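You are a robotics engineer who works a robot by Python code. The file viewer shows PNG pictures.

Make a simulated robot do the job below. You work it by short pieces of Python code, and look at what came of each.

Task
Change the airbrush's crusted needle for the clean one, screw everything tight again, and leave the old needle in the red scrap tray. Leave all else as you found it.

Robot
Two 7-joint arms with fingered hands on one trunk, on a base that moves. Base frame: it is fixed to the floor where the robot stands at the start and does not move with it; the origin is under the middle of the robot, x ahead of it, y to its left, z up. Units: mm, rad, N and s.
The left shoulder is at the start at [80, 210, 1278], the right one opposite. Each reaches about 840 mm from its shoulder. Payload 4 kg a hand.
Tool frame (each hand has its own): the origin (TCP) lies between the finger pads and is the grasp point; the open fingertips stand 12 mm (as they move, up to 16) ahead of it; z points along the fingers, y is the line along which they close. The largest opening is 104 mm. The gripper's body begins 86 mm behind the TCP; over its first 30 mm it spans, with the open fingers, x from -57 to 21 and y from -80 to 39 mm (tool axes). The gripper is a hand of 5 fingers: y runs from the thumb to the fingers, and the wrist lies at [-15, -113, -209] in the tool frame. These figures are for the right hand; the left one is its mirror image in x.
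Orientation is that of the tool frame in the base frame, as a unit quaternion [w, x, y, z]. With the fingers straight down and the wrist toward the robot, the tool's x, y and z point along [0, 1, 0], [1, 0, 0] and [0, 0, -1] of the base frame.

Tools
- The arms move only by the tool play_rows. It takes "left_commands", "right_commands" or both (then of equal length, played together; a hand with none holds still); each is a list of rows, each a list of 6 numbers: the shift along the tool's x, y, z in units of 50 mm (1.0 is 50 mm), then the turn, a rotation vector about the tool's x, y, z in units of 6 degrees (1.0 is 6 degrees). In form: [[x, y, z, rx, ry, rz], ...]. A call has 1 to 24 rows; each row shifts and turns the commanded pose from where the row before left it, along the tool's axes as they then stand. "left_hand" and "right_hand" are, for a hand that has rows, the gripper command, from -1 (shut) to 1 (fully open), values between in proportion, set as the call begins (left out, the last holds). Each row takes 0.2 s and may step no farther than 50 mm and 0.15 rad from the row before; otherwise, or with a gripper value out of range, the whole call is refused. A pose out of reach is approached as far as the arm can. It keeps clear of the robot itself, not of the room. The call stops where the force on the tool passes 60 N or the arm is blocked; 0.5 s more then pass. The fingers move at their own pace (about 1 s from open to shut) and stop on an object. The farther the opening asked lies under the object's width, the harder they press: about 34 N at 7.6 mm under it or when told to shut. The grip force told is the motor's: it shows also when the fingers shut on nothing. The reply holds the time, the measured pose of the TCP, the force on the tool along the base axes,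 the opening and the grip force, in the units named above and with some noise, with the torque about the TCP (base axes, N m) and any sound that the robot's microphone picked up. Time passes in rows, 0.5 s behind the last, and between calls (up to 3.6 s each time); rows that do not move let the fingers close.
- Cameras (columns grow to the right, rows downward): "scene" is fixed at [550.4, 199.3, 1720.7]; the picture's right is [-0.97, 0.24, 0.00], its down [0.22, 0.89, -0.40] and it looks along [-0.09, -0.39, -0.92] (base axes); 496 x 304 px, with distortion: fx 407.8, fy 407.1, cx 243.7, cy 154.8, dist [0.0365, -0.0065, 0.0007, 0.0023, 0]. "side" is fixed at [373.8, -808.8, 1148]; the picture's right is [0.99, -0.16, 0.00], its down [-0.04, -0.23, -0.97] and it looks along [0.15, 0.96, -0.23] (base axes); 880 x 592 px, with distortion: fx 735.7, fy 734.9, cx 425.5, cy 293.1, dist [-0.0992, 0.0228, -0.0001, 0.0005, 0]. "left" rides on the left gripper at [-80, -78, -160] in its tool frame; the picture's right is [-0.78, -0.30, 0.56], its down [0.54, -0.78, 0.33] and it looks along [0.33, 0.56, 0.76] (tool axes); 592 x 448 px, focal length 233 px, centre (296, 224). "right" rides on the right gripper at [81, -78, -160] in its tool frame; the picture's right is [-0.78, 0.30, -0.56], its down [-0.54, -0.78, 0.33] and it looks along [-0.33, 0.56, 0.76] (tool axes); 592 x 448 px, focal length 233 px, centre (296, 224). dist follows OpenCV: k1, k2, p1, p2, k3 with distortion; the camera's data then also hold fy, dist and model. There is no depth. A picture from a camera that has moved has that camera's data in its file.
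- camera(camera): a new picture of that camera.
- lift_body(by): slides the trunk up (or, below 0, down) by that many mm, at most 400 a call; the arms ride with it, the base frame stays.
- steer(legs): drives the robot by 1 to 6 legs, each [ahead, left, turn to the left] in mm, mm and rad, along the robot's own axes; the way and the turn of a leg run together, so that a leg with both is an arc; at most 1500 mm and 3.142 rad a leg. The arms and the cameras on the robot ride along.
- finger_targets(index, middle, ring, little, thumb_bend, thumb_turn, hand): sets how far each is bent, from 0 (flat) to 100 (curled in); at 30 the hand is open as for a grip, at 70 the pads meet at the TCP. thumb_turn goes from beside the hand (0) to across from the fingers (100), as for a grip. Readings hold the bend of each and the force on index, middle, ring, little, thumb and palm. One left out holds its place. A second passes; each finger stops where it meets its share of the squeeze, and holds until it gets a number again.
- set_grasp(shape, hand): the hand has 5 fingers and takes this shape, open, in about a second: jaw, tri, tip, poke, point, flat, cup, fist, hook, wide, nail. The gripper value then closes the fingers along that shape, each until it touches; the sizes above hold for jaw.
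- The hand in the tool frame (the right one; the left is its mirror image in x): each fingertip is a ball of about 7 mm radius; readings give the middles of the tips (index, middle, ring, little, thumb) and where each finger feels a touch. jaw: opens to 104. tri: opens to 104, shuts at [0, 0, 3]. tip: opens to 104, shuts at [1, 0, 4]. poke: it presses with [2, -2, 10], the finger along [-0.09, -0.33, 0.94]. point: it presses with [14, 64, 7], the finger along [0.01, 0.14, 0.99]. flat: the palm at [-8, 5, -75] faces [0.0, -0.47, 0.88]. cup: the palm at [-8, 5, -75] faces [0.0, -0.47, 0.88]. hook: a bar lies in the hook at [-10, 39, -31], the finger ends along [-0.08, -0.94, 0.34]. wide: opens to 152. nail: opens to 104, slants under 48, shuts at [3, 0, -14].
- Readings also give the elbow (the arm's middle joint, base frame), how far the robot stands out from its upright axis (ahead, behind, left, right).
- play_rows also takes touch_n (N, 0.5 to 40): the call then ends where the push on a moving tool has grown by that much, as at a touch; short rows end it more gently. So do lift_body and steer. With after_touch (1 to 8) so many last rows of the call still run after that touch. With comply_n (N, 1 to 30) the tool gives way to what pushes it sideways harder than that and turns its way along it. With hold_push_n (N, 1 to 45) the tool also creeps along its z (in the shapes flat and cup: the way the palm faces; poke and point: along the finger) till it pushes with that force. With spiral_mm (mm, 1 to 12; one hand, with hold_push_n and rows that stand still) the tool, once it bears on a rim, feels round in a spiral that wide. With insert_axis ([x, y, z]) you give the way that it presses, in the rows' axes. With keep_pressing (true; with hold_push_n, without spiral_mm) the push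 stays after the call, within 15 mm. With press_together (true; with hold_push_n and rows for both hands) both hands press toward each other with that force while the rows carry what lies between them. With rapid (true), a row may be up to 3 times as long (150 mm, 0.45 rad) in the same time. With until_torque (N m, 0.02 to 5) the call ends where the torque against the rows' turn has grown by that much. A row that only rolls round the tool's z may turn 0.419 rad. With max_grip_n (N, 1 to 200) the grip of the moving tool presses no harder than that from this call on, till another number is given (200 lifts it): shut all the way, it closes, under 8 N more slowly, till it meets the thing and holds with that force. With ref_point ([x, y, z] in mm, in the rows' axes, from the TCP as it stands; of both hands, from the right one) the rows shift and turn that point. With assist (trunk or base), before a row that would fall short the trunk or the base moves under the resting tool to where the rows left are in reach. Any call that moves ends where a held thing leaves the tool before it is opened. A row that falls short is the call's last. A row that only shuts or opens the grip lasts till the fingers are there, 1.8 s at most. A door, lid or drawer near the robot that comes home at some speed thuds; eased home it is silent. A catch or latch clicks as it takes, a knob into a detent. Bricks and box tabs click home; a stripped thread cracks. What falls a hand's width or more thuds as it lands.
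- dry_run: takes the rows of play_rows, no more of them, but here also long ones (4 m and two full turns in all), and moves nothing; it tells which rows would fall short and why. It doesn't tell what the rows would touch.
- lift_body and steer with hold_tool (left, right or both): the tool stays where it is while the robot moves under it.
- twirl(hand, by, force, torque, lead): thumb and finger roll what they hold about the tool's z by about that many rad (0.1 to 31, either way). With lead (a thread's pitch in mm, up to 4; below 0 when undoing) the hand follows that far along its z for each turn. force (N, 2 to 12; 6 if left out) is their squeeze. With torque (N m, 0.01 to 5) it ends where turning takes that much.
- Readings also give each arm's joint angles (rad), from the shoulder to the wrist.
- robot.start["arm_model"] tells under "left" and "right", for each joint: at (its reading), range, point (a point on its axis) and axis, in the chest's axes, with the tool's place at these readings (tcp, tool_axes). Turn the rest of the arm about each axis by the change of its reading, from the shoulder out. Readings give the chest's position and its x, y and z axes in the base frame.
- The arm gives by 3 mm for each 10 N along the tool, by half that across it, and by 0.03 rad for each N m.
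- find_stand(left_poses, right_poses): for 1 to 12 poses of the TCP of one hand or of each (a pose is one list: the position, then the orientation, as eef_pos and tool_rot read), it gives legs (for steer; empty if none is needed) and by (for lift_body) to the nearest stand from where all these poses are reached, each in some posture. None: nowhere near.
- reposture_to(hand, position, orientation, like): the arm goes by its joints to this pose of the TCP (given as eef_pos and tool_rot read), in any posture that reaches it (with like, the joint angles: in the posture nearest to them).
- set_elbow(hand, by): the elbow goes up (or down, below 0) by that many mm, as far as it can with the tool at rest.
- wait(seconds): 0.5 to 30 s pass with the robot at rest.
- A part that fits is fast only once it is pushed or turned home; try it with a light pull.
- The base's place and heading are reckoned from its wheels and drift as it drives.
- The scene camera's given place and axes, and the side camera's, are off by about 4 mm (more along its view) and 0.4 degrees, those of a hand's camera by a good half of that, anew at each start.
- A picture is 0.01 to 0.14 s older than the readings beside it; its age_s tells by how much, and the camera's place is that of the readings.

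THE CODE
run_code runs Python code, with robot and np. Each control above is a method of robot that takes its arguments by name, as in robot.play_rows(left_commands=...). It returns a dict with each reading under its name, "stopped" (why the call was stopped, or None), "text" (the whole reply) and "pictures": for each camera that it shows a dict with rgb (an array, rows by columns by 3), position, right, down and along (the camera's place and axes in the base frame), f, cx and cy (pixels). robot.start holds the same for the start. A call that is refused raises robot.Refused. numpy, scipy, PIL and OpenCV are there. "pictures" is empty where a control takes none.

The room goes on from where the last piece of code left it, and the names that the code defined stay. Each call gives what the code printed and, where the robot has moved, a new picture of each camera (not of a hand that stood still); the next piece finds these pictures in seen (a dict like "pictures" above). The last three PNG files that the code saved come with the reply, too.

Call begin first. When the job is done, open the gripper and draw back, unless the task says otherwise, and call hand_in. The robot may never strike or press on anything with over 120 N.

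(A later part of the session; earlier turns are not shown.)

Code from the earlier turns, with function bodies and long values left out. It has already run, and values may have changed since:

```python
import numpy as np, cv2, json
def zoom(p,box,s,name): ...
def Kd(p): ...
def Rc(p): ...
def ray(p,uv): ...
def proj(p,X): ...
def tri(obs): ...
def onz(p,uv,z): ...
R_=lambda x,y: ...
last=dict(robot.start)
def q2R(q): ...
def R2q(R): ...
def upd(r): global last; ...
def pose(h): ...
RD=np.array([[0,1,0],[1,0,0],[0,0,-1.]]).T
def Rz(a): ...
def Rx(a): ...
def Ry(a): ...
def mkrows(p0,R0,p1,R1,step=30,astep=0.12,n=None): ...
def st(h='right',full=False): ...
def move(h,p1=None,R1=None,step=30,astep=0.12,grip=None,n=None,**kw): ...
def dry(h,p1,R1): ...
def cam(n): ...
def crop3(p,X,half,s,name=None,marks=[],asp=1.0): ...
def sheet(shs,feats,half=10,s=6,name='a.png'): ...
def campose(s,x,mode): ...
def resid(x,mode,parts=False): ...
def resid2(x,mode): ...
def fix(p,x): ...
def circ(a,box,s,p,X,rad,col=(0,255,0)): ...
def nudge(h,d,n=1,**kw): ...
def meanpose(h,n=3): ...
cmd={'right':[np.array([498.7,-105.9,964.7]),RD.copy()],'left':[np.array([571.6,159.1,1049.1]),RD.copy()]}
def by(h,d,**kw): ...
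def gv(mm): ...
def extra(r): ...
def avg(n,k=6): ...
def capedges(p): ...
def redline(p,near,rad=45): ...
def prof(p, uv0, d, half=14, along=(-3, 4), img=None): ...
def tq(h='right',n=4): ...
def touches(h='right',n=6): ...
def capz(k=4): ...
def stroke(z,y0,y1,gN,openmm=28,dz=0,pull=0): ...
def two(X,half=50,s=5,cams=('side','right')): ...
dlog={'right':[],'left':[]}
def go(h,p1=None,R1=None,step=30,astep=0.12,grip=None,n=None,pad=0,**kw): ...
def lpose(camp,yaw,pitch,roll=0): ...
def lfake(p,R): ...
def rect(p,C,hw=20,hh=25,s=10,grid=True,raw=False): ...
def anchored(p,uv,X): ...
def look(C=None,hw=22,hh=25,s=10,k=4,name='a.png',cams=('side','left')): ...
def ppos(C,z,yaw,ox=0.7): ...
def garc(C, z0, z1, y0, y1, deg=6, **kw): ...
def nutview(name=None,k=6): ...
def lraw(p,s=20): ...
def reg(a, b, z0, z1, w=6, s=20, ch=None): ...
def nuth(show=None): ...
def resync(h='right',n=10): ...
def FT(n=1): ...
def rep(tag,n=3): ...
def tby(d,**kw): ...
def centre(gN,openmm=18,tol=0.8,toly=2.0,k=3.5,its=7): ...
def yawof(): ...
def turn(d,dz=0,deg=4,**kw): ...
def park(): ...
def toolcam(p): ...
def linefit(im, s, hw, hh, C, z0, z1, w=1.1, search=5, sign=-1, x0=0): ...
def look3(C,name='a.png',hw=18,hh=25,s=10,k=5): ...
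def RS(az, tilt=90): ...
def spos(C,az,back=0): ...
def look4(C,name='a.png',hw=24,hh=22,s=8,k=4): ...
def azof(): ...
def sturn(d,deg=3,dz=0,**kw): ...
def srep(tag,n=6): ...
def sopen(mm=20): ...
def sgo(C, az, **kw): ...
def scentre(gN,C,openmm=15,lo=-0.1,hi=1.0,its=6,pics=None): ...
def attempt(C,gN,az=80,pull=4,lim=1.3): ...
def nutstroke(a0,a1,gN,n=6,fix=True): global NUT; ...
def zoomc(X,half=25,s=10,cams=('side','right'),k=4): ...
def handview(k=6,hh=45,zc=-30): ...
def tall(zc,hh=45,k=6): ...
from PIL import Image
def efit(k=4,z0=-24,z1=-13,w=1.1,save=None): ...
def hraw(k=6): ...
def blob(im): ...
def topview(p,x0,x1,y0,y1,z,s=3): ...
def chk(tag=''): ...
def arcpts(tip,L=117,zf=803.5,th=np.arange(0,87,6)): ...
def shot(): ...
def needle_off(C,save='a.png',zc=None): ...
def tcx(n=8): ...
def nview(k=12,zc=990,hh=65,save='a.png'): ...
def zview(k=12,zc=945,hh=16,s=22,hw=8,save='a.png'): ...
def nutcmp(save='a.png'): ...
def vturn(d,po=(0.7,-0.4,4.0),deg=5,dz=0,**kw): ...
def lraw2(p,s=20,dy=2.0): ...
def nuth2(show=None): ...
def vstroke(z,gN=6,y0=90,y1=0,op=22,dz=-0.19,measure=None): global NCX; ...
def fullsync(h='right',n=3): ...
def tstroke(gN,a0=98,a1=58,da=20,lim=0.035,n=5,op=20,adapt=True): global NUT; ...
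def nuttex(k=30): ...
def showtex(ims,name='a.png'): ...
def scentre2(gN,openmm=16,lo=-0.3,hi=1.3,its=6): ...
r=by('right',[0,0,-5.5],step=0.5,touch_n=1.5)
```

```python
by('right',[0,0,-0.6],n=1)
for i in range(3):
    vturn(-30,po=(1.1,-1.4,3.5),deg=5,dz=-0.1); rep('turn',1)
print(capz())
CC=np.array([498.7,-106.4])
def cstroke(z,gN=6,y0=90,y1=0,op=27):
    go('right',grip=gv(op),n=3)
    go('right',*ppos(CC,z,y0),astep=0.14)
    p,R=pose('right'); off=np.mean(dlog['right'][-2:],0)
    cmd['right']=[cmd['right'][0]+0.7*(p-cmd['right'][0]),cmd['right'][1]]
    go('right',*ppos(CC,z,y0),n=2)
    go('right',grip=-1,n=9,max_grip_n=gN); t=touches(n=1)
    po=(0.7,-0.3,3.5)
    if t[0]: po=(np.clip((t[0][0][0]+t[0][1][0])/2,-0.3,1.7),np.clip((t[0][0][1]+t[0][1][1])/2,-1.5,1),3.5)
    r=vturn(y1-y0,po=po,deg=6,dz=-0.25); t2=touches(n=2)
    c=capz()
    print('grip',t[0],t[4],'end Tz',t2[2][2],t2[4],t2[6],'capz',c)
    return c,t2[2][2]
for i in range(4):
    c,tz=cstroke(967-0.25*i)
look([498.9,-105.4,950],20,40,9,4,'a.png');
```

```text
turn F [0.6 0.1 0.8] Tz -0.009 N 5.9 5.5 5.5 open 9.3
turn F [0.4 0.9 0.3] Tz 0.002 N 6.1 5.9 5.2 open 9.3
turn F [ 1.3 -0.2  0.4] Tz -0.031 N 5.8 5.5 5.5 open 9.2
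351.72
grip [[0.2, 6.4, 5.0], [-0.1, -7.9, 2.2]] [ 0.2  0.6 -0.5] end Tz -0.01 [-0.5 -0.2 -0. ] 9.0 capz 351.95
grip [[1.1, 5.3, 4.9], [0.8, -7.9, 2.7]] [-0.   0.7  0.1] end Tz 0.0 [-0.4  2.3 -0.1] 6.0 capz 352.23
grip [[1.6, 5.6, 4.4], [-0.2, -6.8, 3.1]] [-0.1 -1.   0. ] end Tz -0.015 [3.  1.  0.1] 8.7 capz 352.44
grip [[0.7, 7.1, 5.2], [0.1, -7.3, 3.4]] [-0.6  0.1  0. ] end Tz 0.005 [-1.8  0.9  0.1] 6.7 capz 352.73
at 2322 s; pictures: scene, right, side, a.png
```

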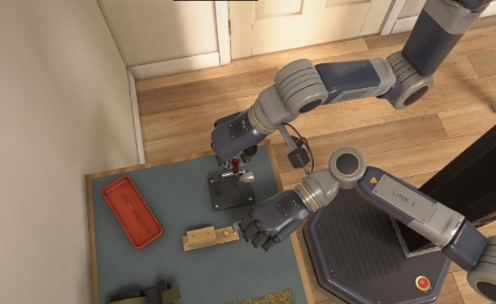

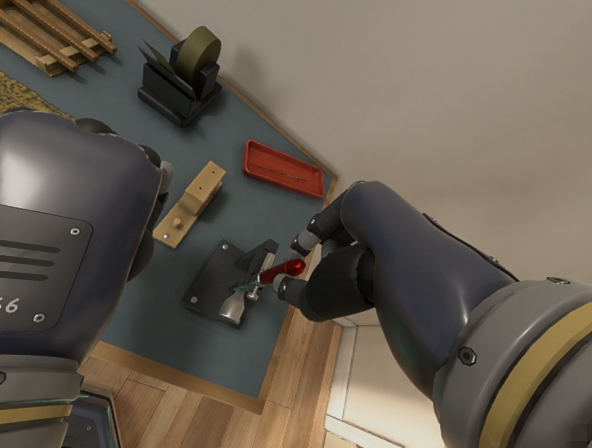

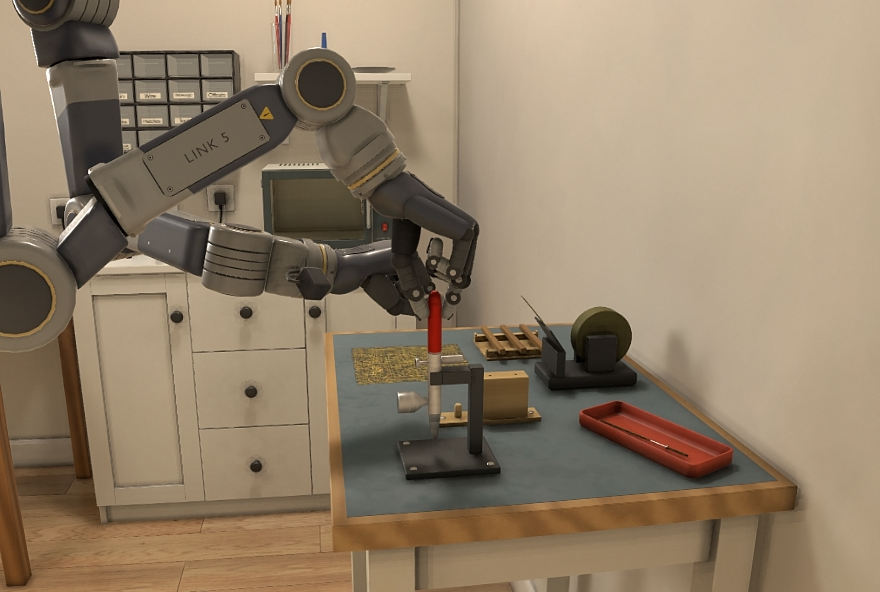

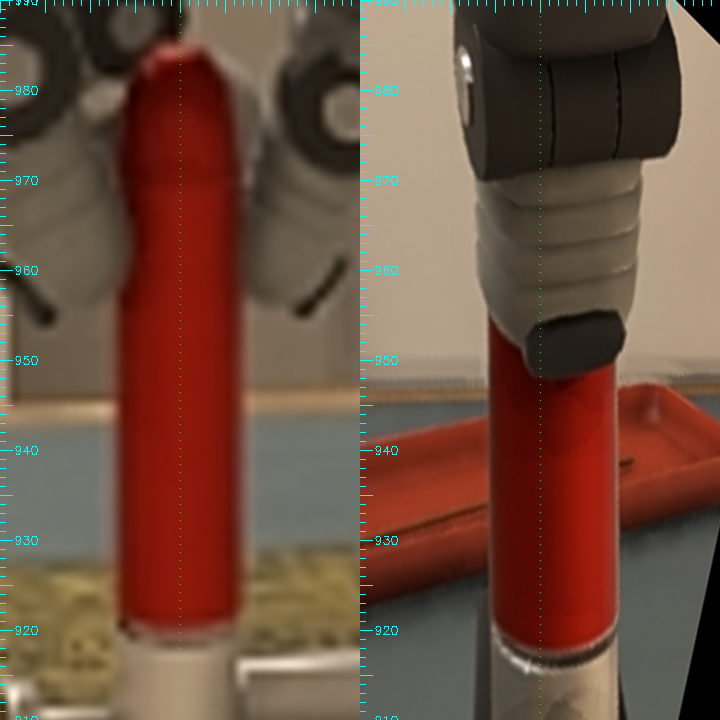

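```python
z=966
for i in range(7):
    c,tz=cstroke(z); z-=0.25
    if c>354.1 or abs(tz)>0.045: break
go('right',grip=gv(27),n=4); print(capz(8))
look([498.9,-105.4,950],20,40,9,4,'a.png');
```

```text
grip [[1.0, 6.4, 3.8], [0.6, -7.4, 3.2]] [-0.2 -0.3 -0.2] end Tz 0.01 [-0.6  0.3  0.2] 7.7 capz 352.99
grip [[0.8, 6.0, 5.0], [0.9, -6.9, 2.8]] [-0.8  1.   0.2] end Tz 0.0 [-0.5  3.1 -0.2] 6.2 capz 353.29
grip [[1.3, 5.9, 4.5], [0.4, -6.6, 2.6]] [-0.   0.5  0. ] end Tz -0.025 [-0.5  3.1  0. ] 5.8 capz 353.48
grip [[0.9, 4.9, 3.5], [1.0, -7.7, 3.3]] [-0.2  0.4 -0.4] end Tz -0.03 [-0.2  0.2 -0.2] 8.2 capz 353.66
grip [[0.4, 5.0, 4.9], [1.3, -8.1, 3.1]] [ 0.7  0.4 -0.6] end Tz -0.005 [2.4 0.8 0.1] 6.7 capz 354.05
grip [[0.4, 6.6, 3.7], [-0.2, -6.9, 2.8]] [ 0.4 -0.9 -0.2] end Tz -0.025 [-2.2 -1.3 -0.3] 6.7 capz 354.17
354.17
at 2401 s; pictures: scene, right, side, a.png
```

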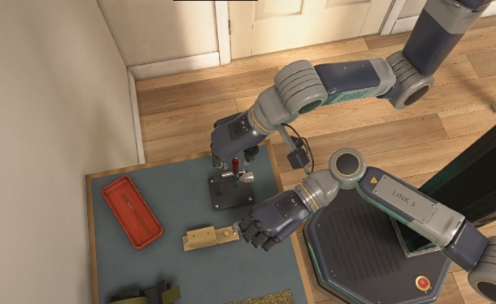

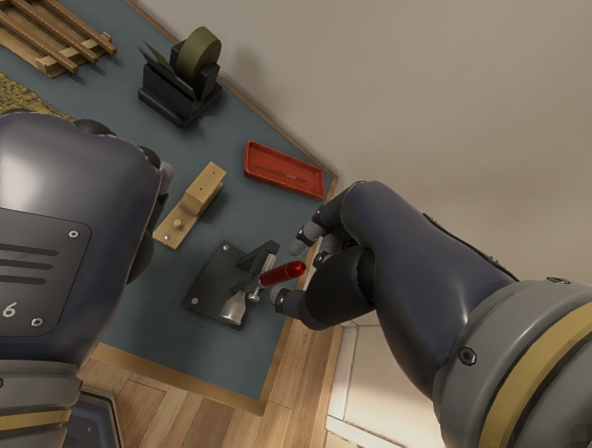

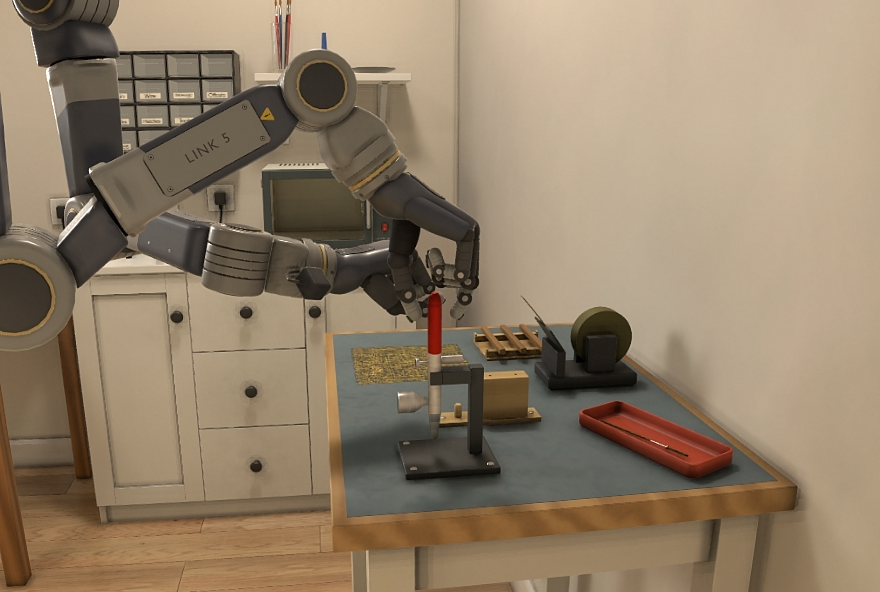

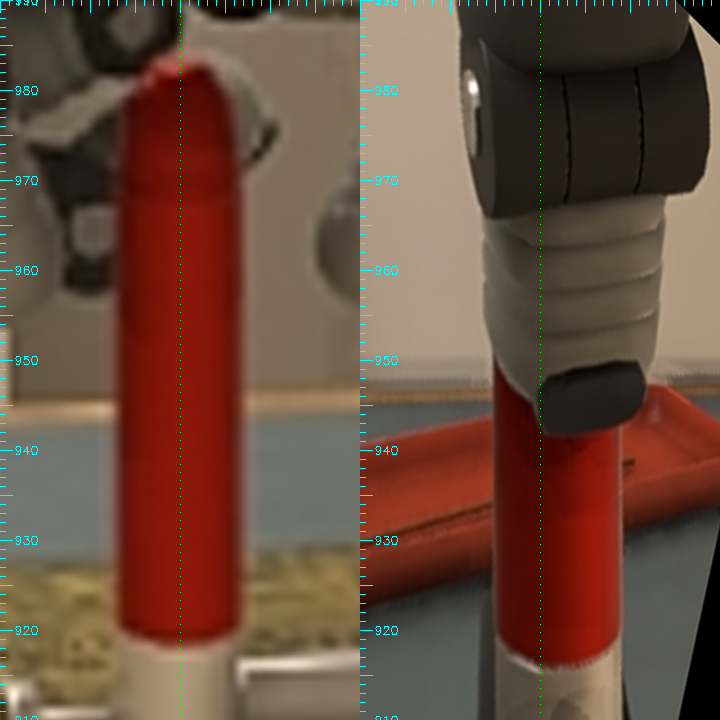

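```python
c,tz=cstroke(964.5)
go('right',grip=gv(27),n=4); print(capz(8))
by('right',[0,0,55],step=15); fullsync(n=2)
go('right',[499,-185,1025],RD,step=20,astep=0.14)
go('right',[499,-185,1010],RS(85),astep=0.13)
CAP=np.array([499.4,-106.2,938.0])
go('right',*spos(CAP,88,60),step=15,grip=gv(24)); fullsync(n=2)
go('right',*spos(CAP,88,18),step=8,touch_n=4)
r=go('right',*spos(CAP,88,0),step=3,touch_n=3); st()
look4([498.9,-105.4,938],'a.png');
```

```text
grip [[1.2, 6.7, 4.3], [0.2, -5.8, 3.0]] [-0.2 -0.1  0.1] end Tz -0.055 [ 0.   2.6 -0. ] 5.2 capz 354.2
354.21
sync dp [-0.4  0.7  0.5] dR deg [-0.08 -0.24  0.32]
sync dp [-0.6  0.3  1.4] dR deg [-0.17  0.06 -0.35]
right t 2427.4 p [ 497.6 -110.3  936.5] zax [ 0.031  1.    -0.001] yax [ 1.    -0.031 -0.005] F [-0.5, 0.1, -0.5] T [0.0, 0.0, 0.0] open 21.6 grip 0.0 stop None
at 2427 s; pictures: scene, right, side, a.png
```

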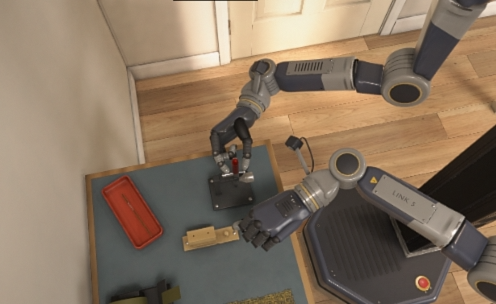

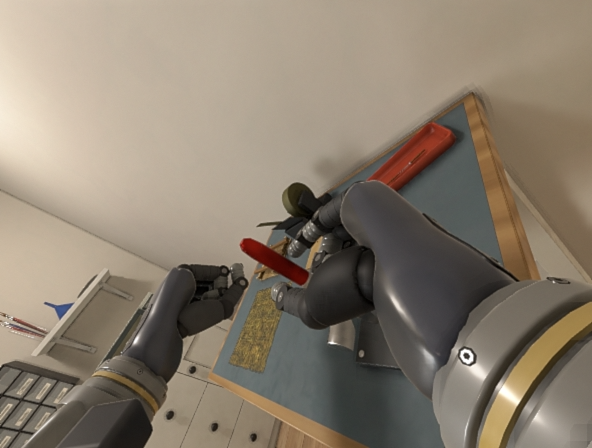

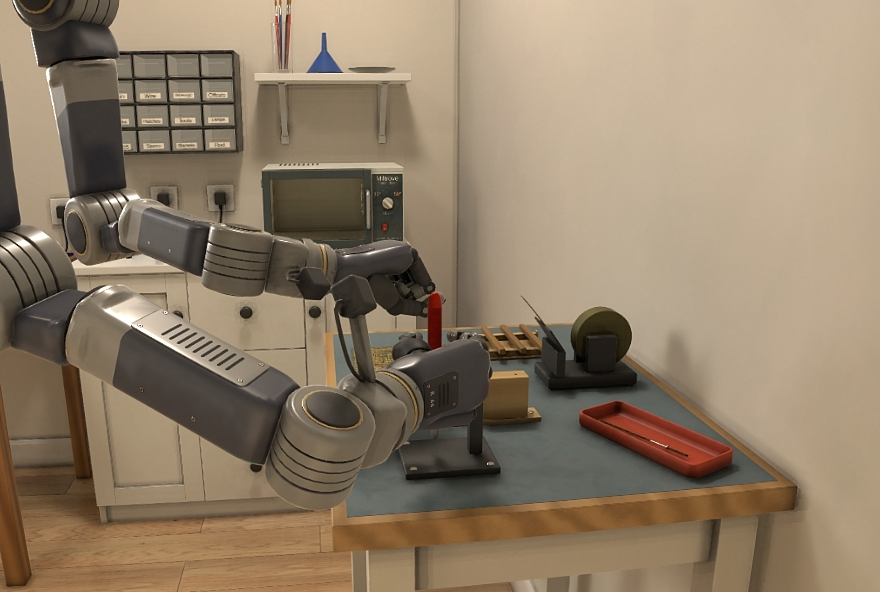

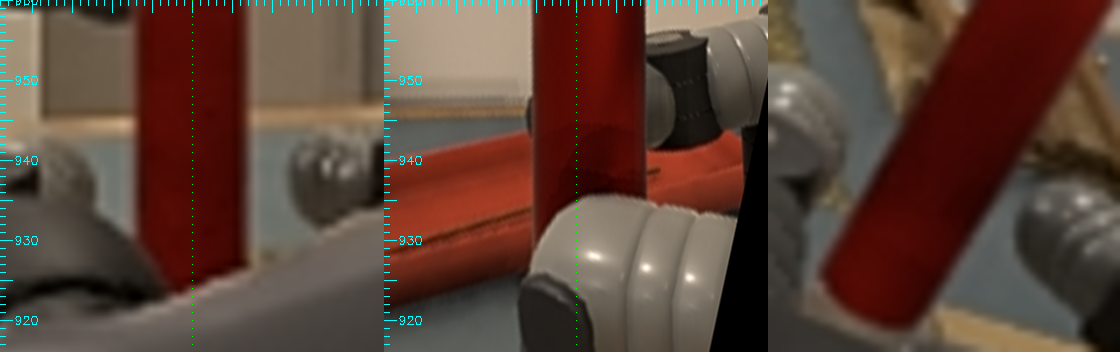

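```python
sturn(8,deg=4)
ok=scentre2(8,openmm=20); print(ok)
if ok:
    go('right',grip=-1,n=4,max_grip_n=18); f,t=srep('grip',2)
    if -1<f[2]<3:
        go('right',grip=-1,n=4,max_grip_n=30); f,t=srep('grip',4); print(last.get('right_touch'))
        for i in range(8):
            if f[2]<-3 or f[2]>5 or abs(f[0])>5 or abs(f[1])>6: break
            sturn(-4.5,deg=1.5); f,t=srep('   turn',6); print('       ',last.get('right_touch'))
            if t>0.125: break
look4([498.9,-105.4,938],'a.png');
```

```text
grip [ 499.8 -109.6  937.3] az 96 F [0.1 1.5 1. ] Tnut -0.005 N 7.7 8.6 6.7 open 9.4 [1.0, 10.7, 4.7] [-0.7, -11.9, 2.5]
      [[1.3, 6.5, 2.5], None, None, None, [0.6, -7.5, 4.0]]
True
grip az 96 F [0.4 1.1 1. ] Tnut 0.024 N 18.5 17.3 16.2 open 7.8 [1.0, 10.7, 4.7] [0.3, -11.0, 2.0]
grip az 96 F [ 0.2 -1.   1.3] Tnut 0.041 N 29.8 27.1 27.8 open 6.5 [1.0, 10.7, 4.7] [-0.3, -9.5, 2.6]
[[1.4, 8.2, 3.1], None, None, None, [-0.8, -6.6, 1.9]]
   turn az 92 F [-0.  -1.4  1.1] Tnut 0.072 N 29.6 26.4 27.4 open 6.4 [1.0, 10.7, 4.7] [-0.3, -9.5, 2.6]
        [[1.5, 8.1, 2.4], None, None, None, [0.3, -6.7, 2.6]]
   turn az 87 F [ 1.8 -0.7  2. ] Tnut 0.092 N 30.4 27.2 27.1 open 6.5 [1.0, 10.7, 4.7] [0.6, -10.5, 2.2]
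        [[0.7, 7.3, 2.4], None, None, None, [1.1, -5.3, 3.0]]
   turn az 83 F [ 0.  -0.7  2.1] Tnut 0.101 N 30.7 27.7 27.7 open 6.5 [1.0, 10.7, 4.7] [-0.3, -10.4, 2.0]
        [[1.3, 8.4, 2.5], None, None, None, [-0.7, -6.5, 2.7]]
   turn az 78 F [1.9 0.  2.3] Tnut 0.107 N 30.3 27.3 26.3 open 6.3 [1.0, 10.7, 4.7] [-0.7, -10.6, 1.9]
        [[1.4, 7.9, 4.0], None, None, None, [0.5, -6.2, 3.5]]
   turn az 74 F [2.4 0.7 0.8] Tnut 0.196 N 29.7 29.9 28.5 open 6.2 [1.0, 10.7, 4.7] [-0.1, -10.8, 2.1]
        [[0.7, 7.6, 2.5], None, None, None, [0.2, -6.3, 4.2]]
at 2457 s; pictures: scene, right, side, a.png
```

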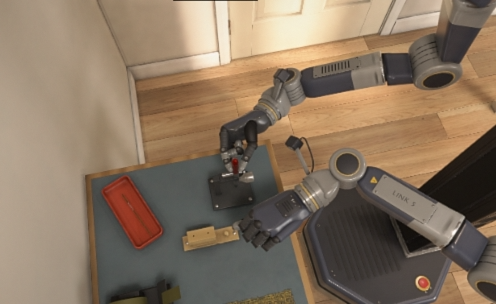

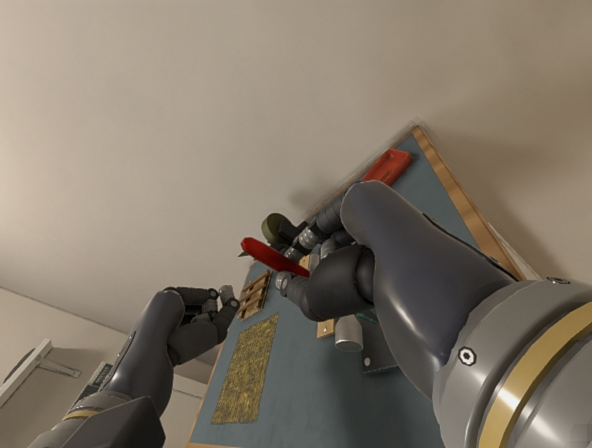

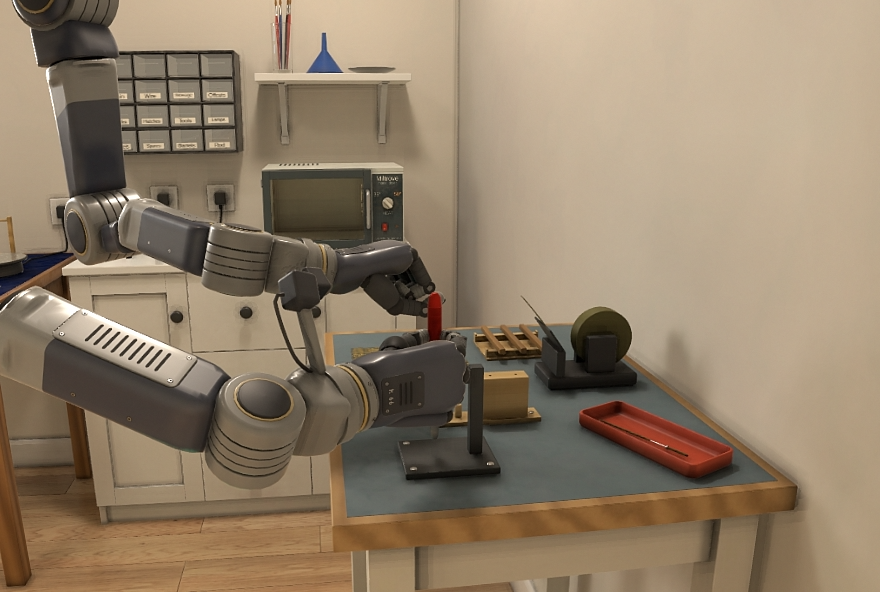

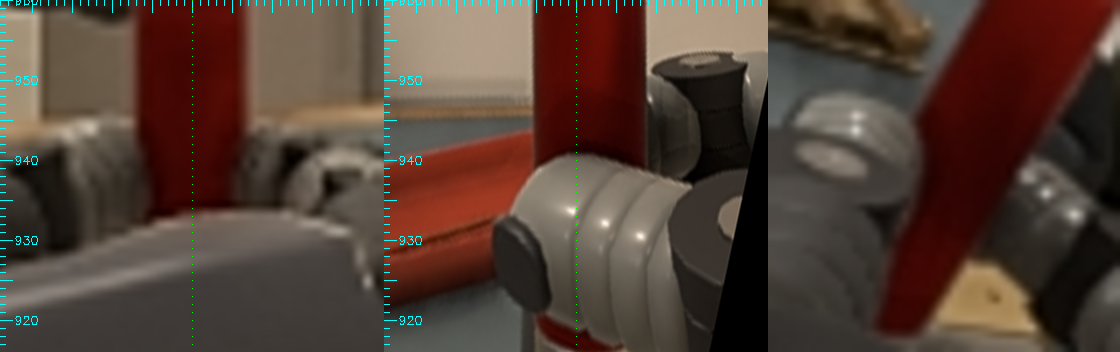

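```python
r=go('right',grip=gv(30),n=6); extra(r)
r=go('right',cmd['right'][0]+cmd['right'][1]@np.array([0,0,-70]),step=10,touch_n=5); st()
r=by('right',[-20,-30,110],step=20); st()
print('capz',capz(10))
L=look([498.9,-105.4,940],22,50,8,8,'a.png')
go('right',cmd['right'][0]+[-80,-60,20],step=25,grip=1.0); st(full=True)
by('left',[-110,150,120],step=25); 
r=upd(robot.set_grasp(shape='jaw',hand='left')); r=upd(robot.set_grasp(shape='jaw',hand='right'))
go('left',grip=1.0,n=3); go('right',grip=1.0,n=3,max_grip_n=200); st('left',True); st('right',True)
upd(robot.wait(seconds=3)); print('capz',capz(10))
s0=robot.start['pictures']; 
Image.fromarray(np.vstack([s0['side']['rgb'][280:510,310:830],avg('side',4)['rgb'][280:510,310:830]])).resize((1300,1150),Image.BICUBIC).save('b.png')
Image.fromarray(np.hstack([s0['scene']['rgb'][130:304,70:320],avg('scene',4)['rgb'][130:304,70:320]])).resize((1500,522),Image.BICUBIC).save('c.png')
```

```text
right_mean force: [0.41, 0.11, 0.54]
right t 2461.9 p [ 478.6 -177.8  935.9] zax [0.284 0.959 0.001] yax [ 0.959 -0.284  0.001] F [0.3, 1.0, -0.3] T [-0.01, -0.02, 0.01] open 29.8 grip 0.0 stop None
right t 2463.5 p [ 458.1 -208.5 1047.2] zax [ 0.283  0.959 -0.   ] yax [ 0.959 -0.283 -0.002] F [-0.4, -0.1, 0.6] T [0.02, -0.02, 0.01] open 29.8 grip 0.0 stop None
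capz 354.25
right t 2465.1 p [ 377.6 -267.9 1067.8] zax [0.284 0.959 0.001] yax [ 0.959 -0.284  0.001] F [0.1, -0.6, 0.1] T [-0.01, -0.03, 0.02] open 104.1 grip 0.1 stop None
  tips [[1.0, 58.9, 2.1], [-8.1, -3.1, -46.9], [-24.8, -6.7, -54.9], [-36.3, -7.5, -62.8], [-0.1, -59.4, 2.7]] ff [0.0, 0.1, 0.1, 0.0, 0.0, 0.0] bend [30.0, 93.0, 95.0, 96.0, 33.0, 97.0] j [-0.232, -0.175, 1.129, 1.684, 1.728, -1.524, 0.037]
left t 2471.2 p [ 405.3  182.7 1040.6] zax [ 0.602  0.223 -0.767] yax [0.722 0.259 0.642] F [-0.2, 0.1, 0.6] T [0.0, 0.0, 0.01] open 97.1 grip 0.0 stop None
  tips [[-5.6, 58.0, 2.9], [11.0, 58.7, 3.9], [28.1, 59.8, 1.2], [42.9, 53.8, -17.5], [-0.5, -59.6, 0.3]] ff [0.1, 0.0, 0.0, 0.1, 0.0, 0.0] bend [30.0, 30.0, 30.0, 33.0, 35.0, 97.0] j [-0.316, -0.468, -0.244, 2.203, -1.262, -0.948, 1.171]
right t 2471.2 p [ 378.4 -267.1 1067.7] zax [0.284 0.959 0.001] yax [ 0.959 -0.284  0.001] F [-1.1, -0.2, -0.1] T [0.03, 0.0, 0.0] open 103.4 grip 0.0 stop None
  tips [[6.7, 58.4, 3.2], [-11.4, 58.4, 4.4], [-27.2, 58.5, 0.1], [-43.7, 57.4, -18.7], [-0.1, -59.4, 2.7]] ff [0.0, 0.0, 0.1, 0.0, 0.0, 0.0] bend [30.0, 30.0, 30.0, 30.0, 33.0, 97.0] j [-0.234, -0.173, 1.131, 1.684, 1.726, -1.525, 0.037]
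capz 354.25
at 2481 s; pictures: scene, right, left, side, a.png, b.png, c.png
```

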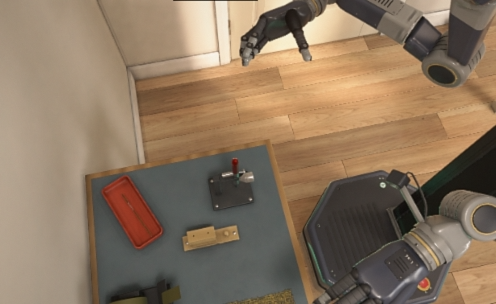

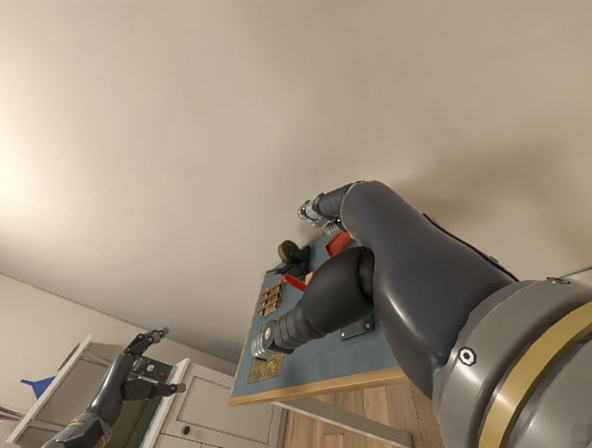

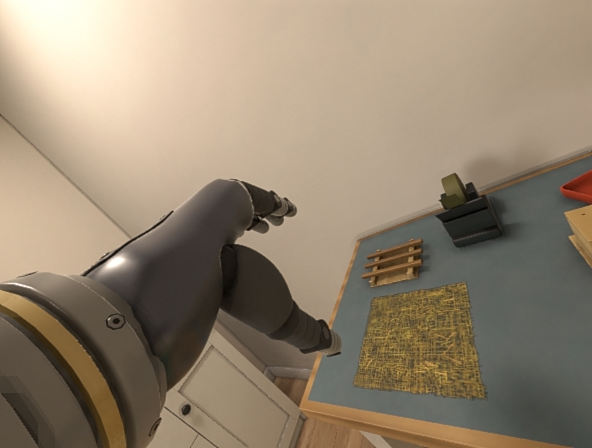

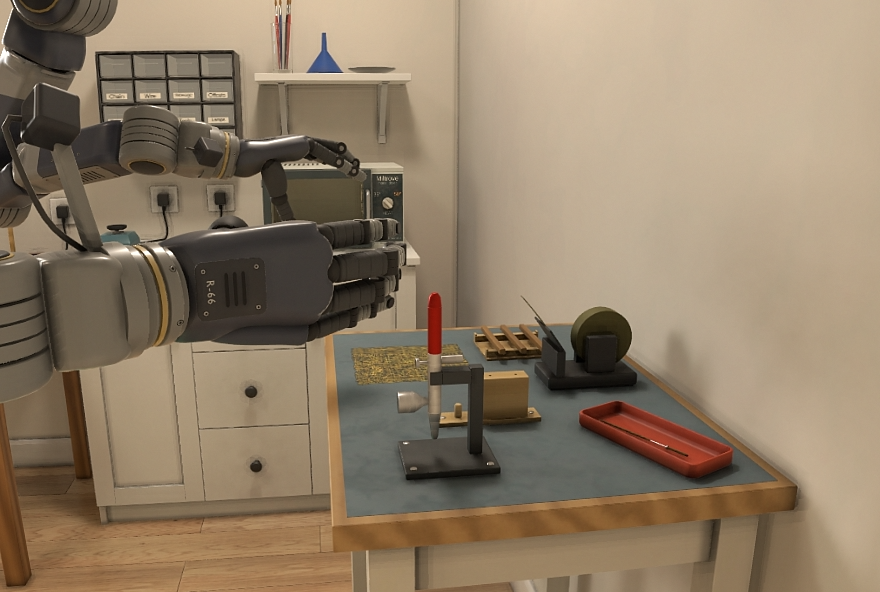

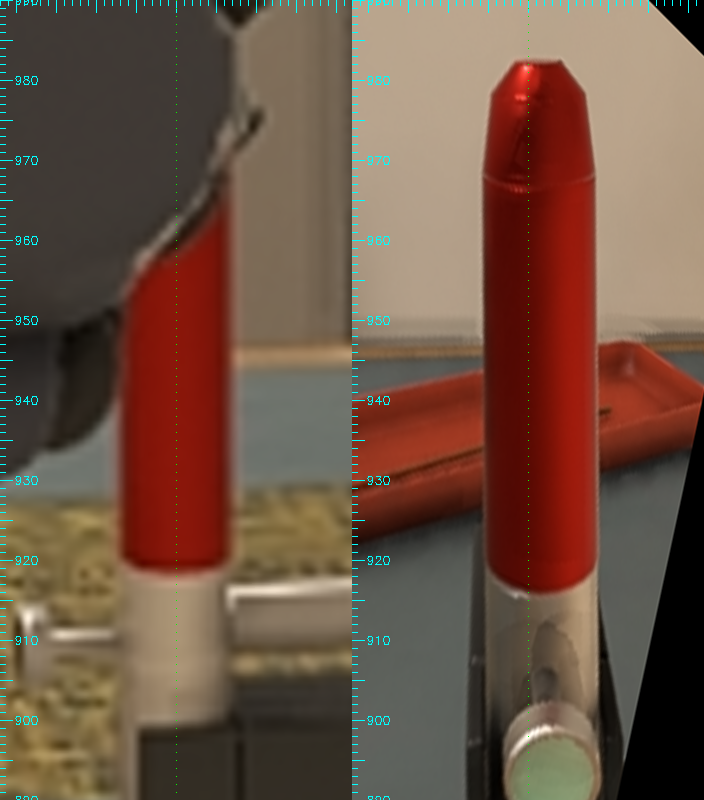

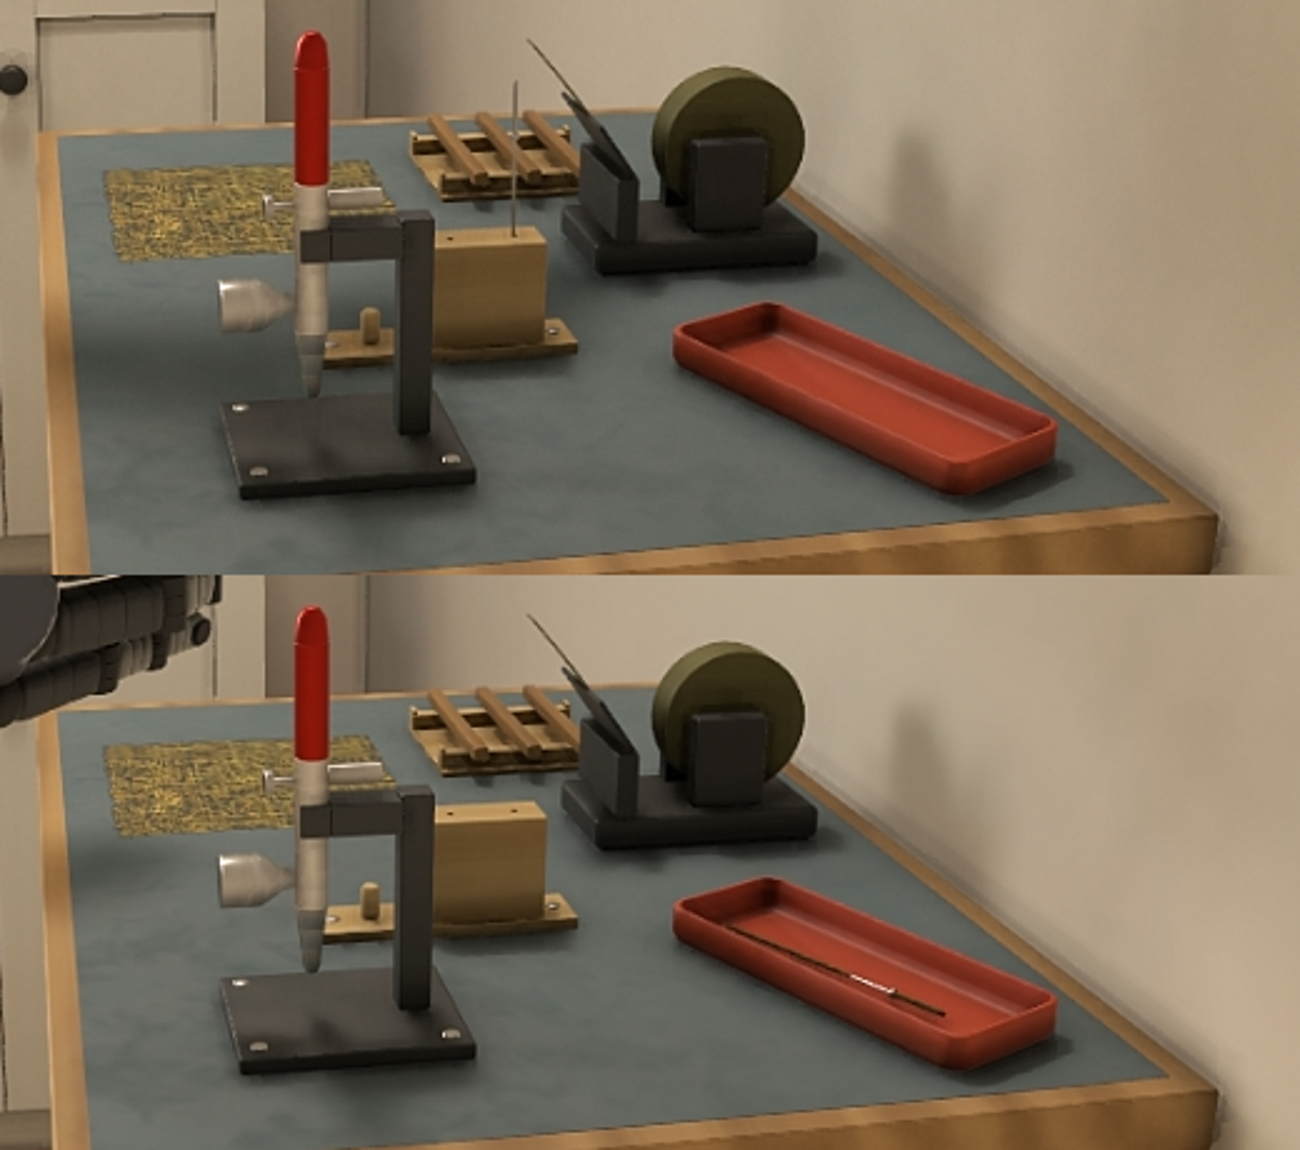

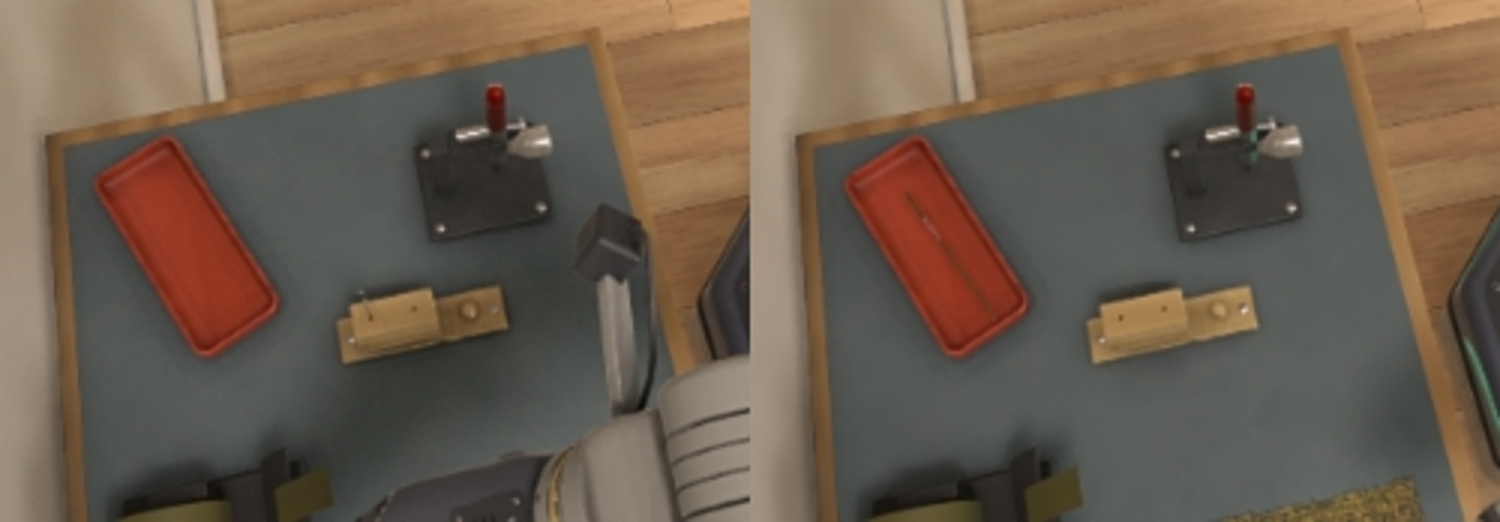

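Request:
hand_in()

```text
Handed in.
```

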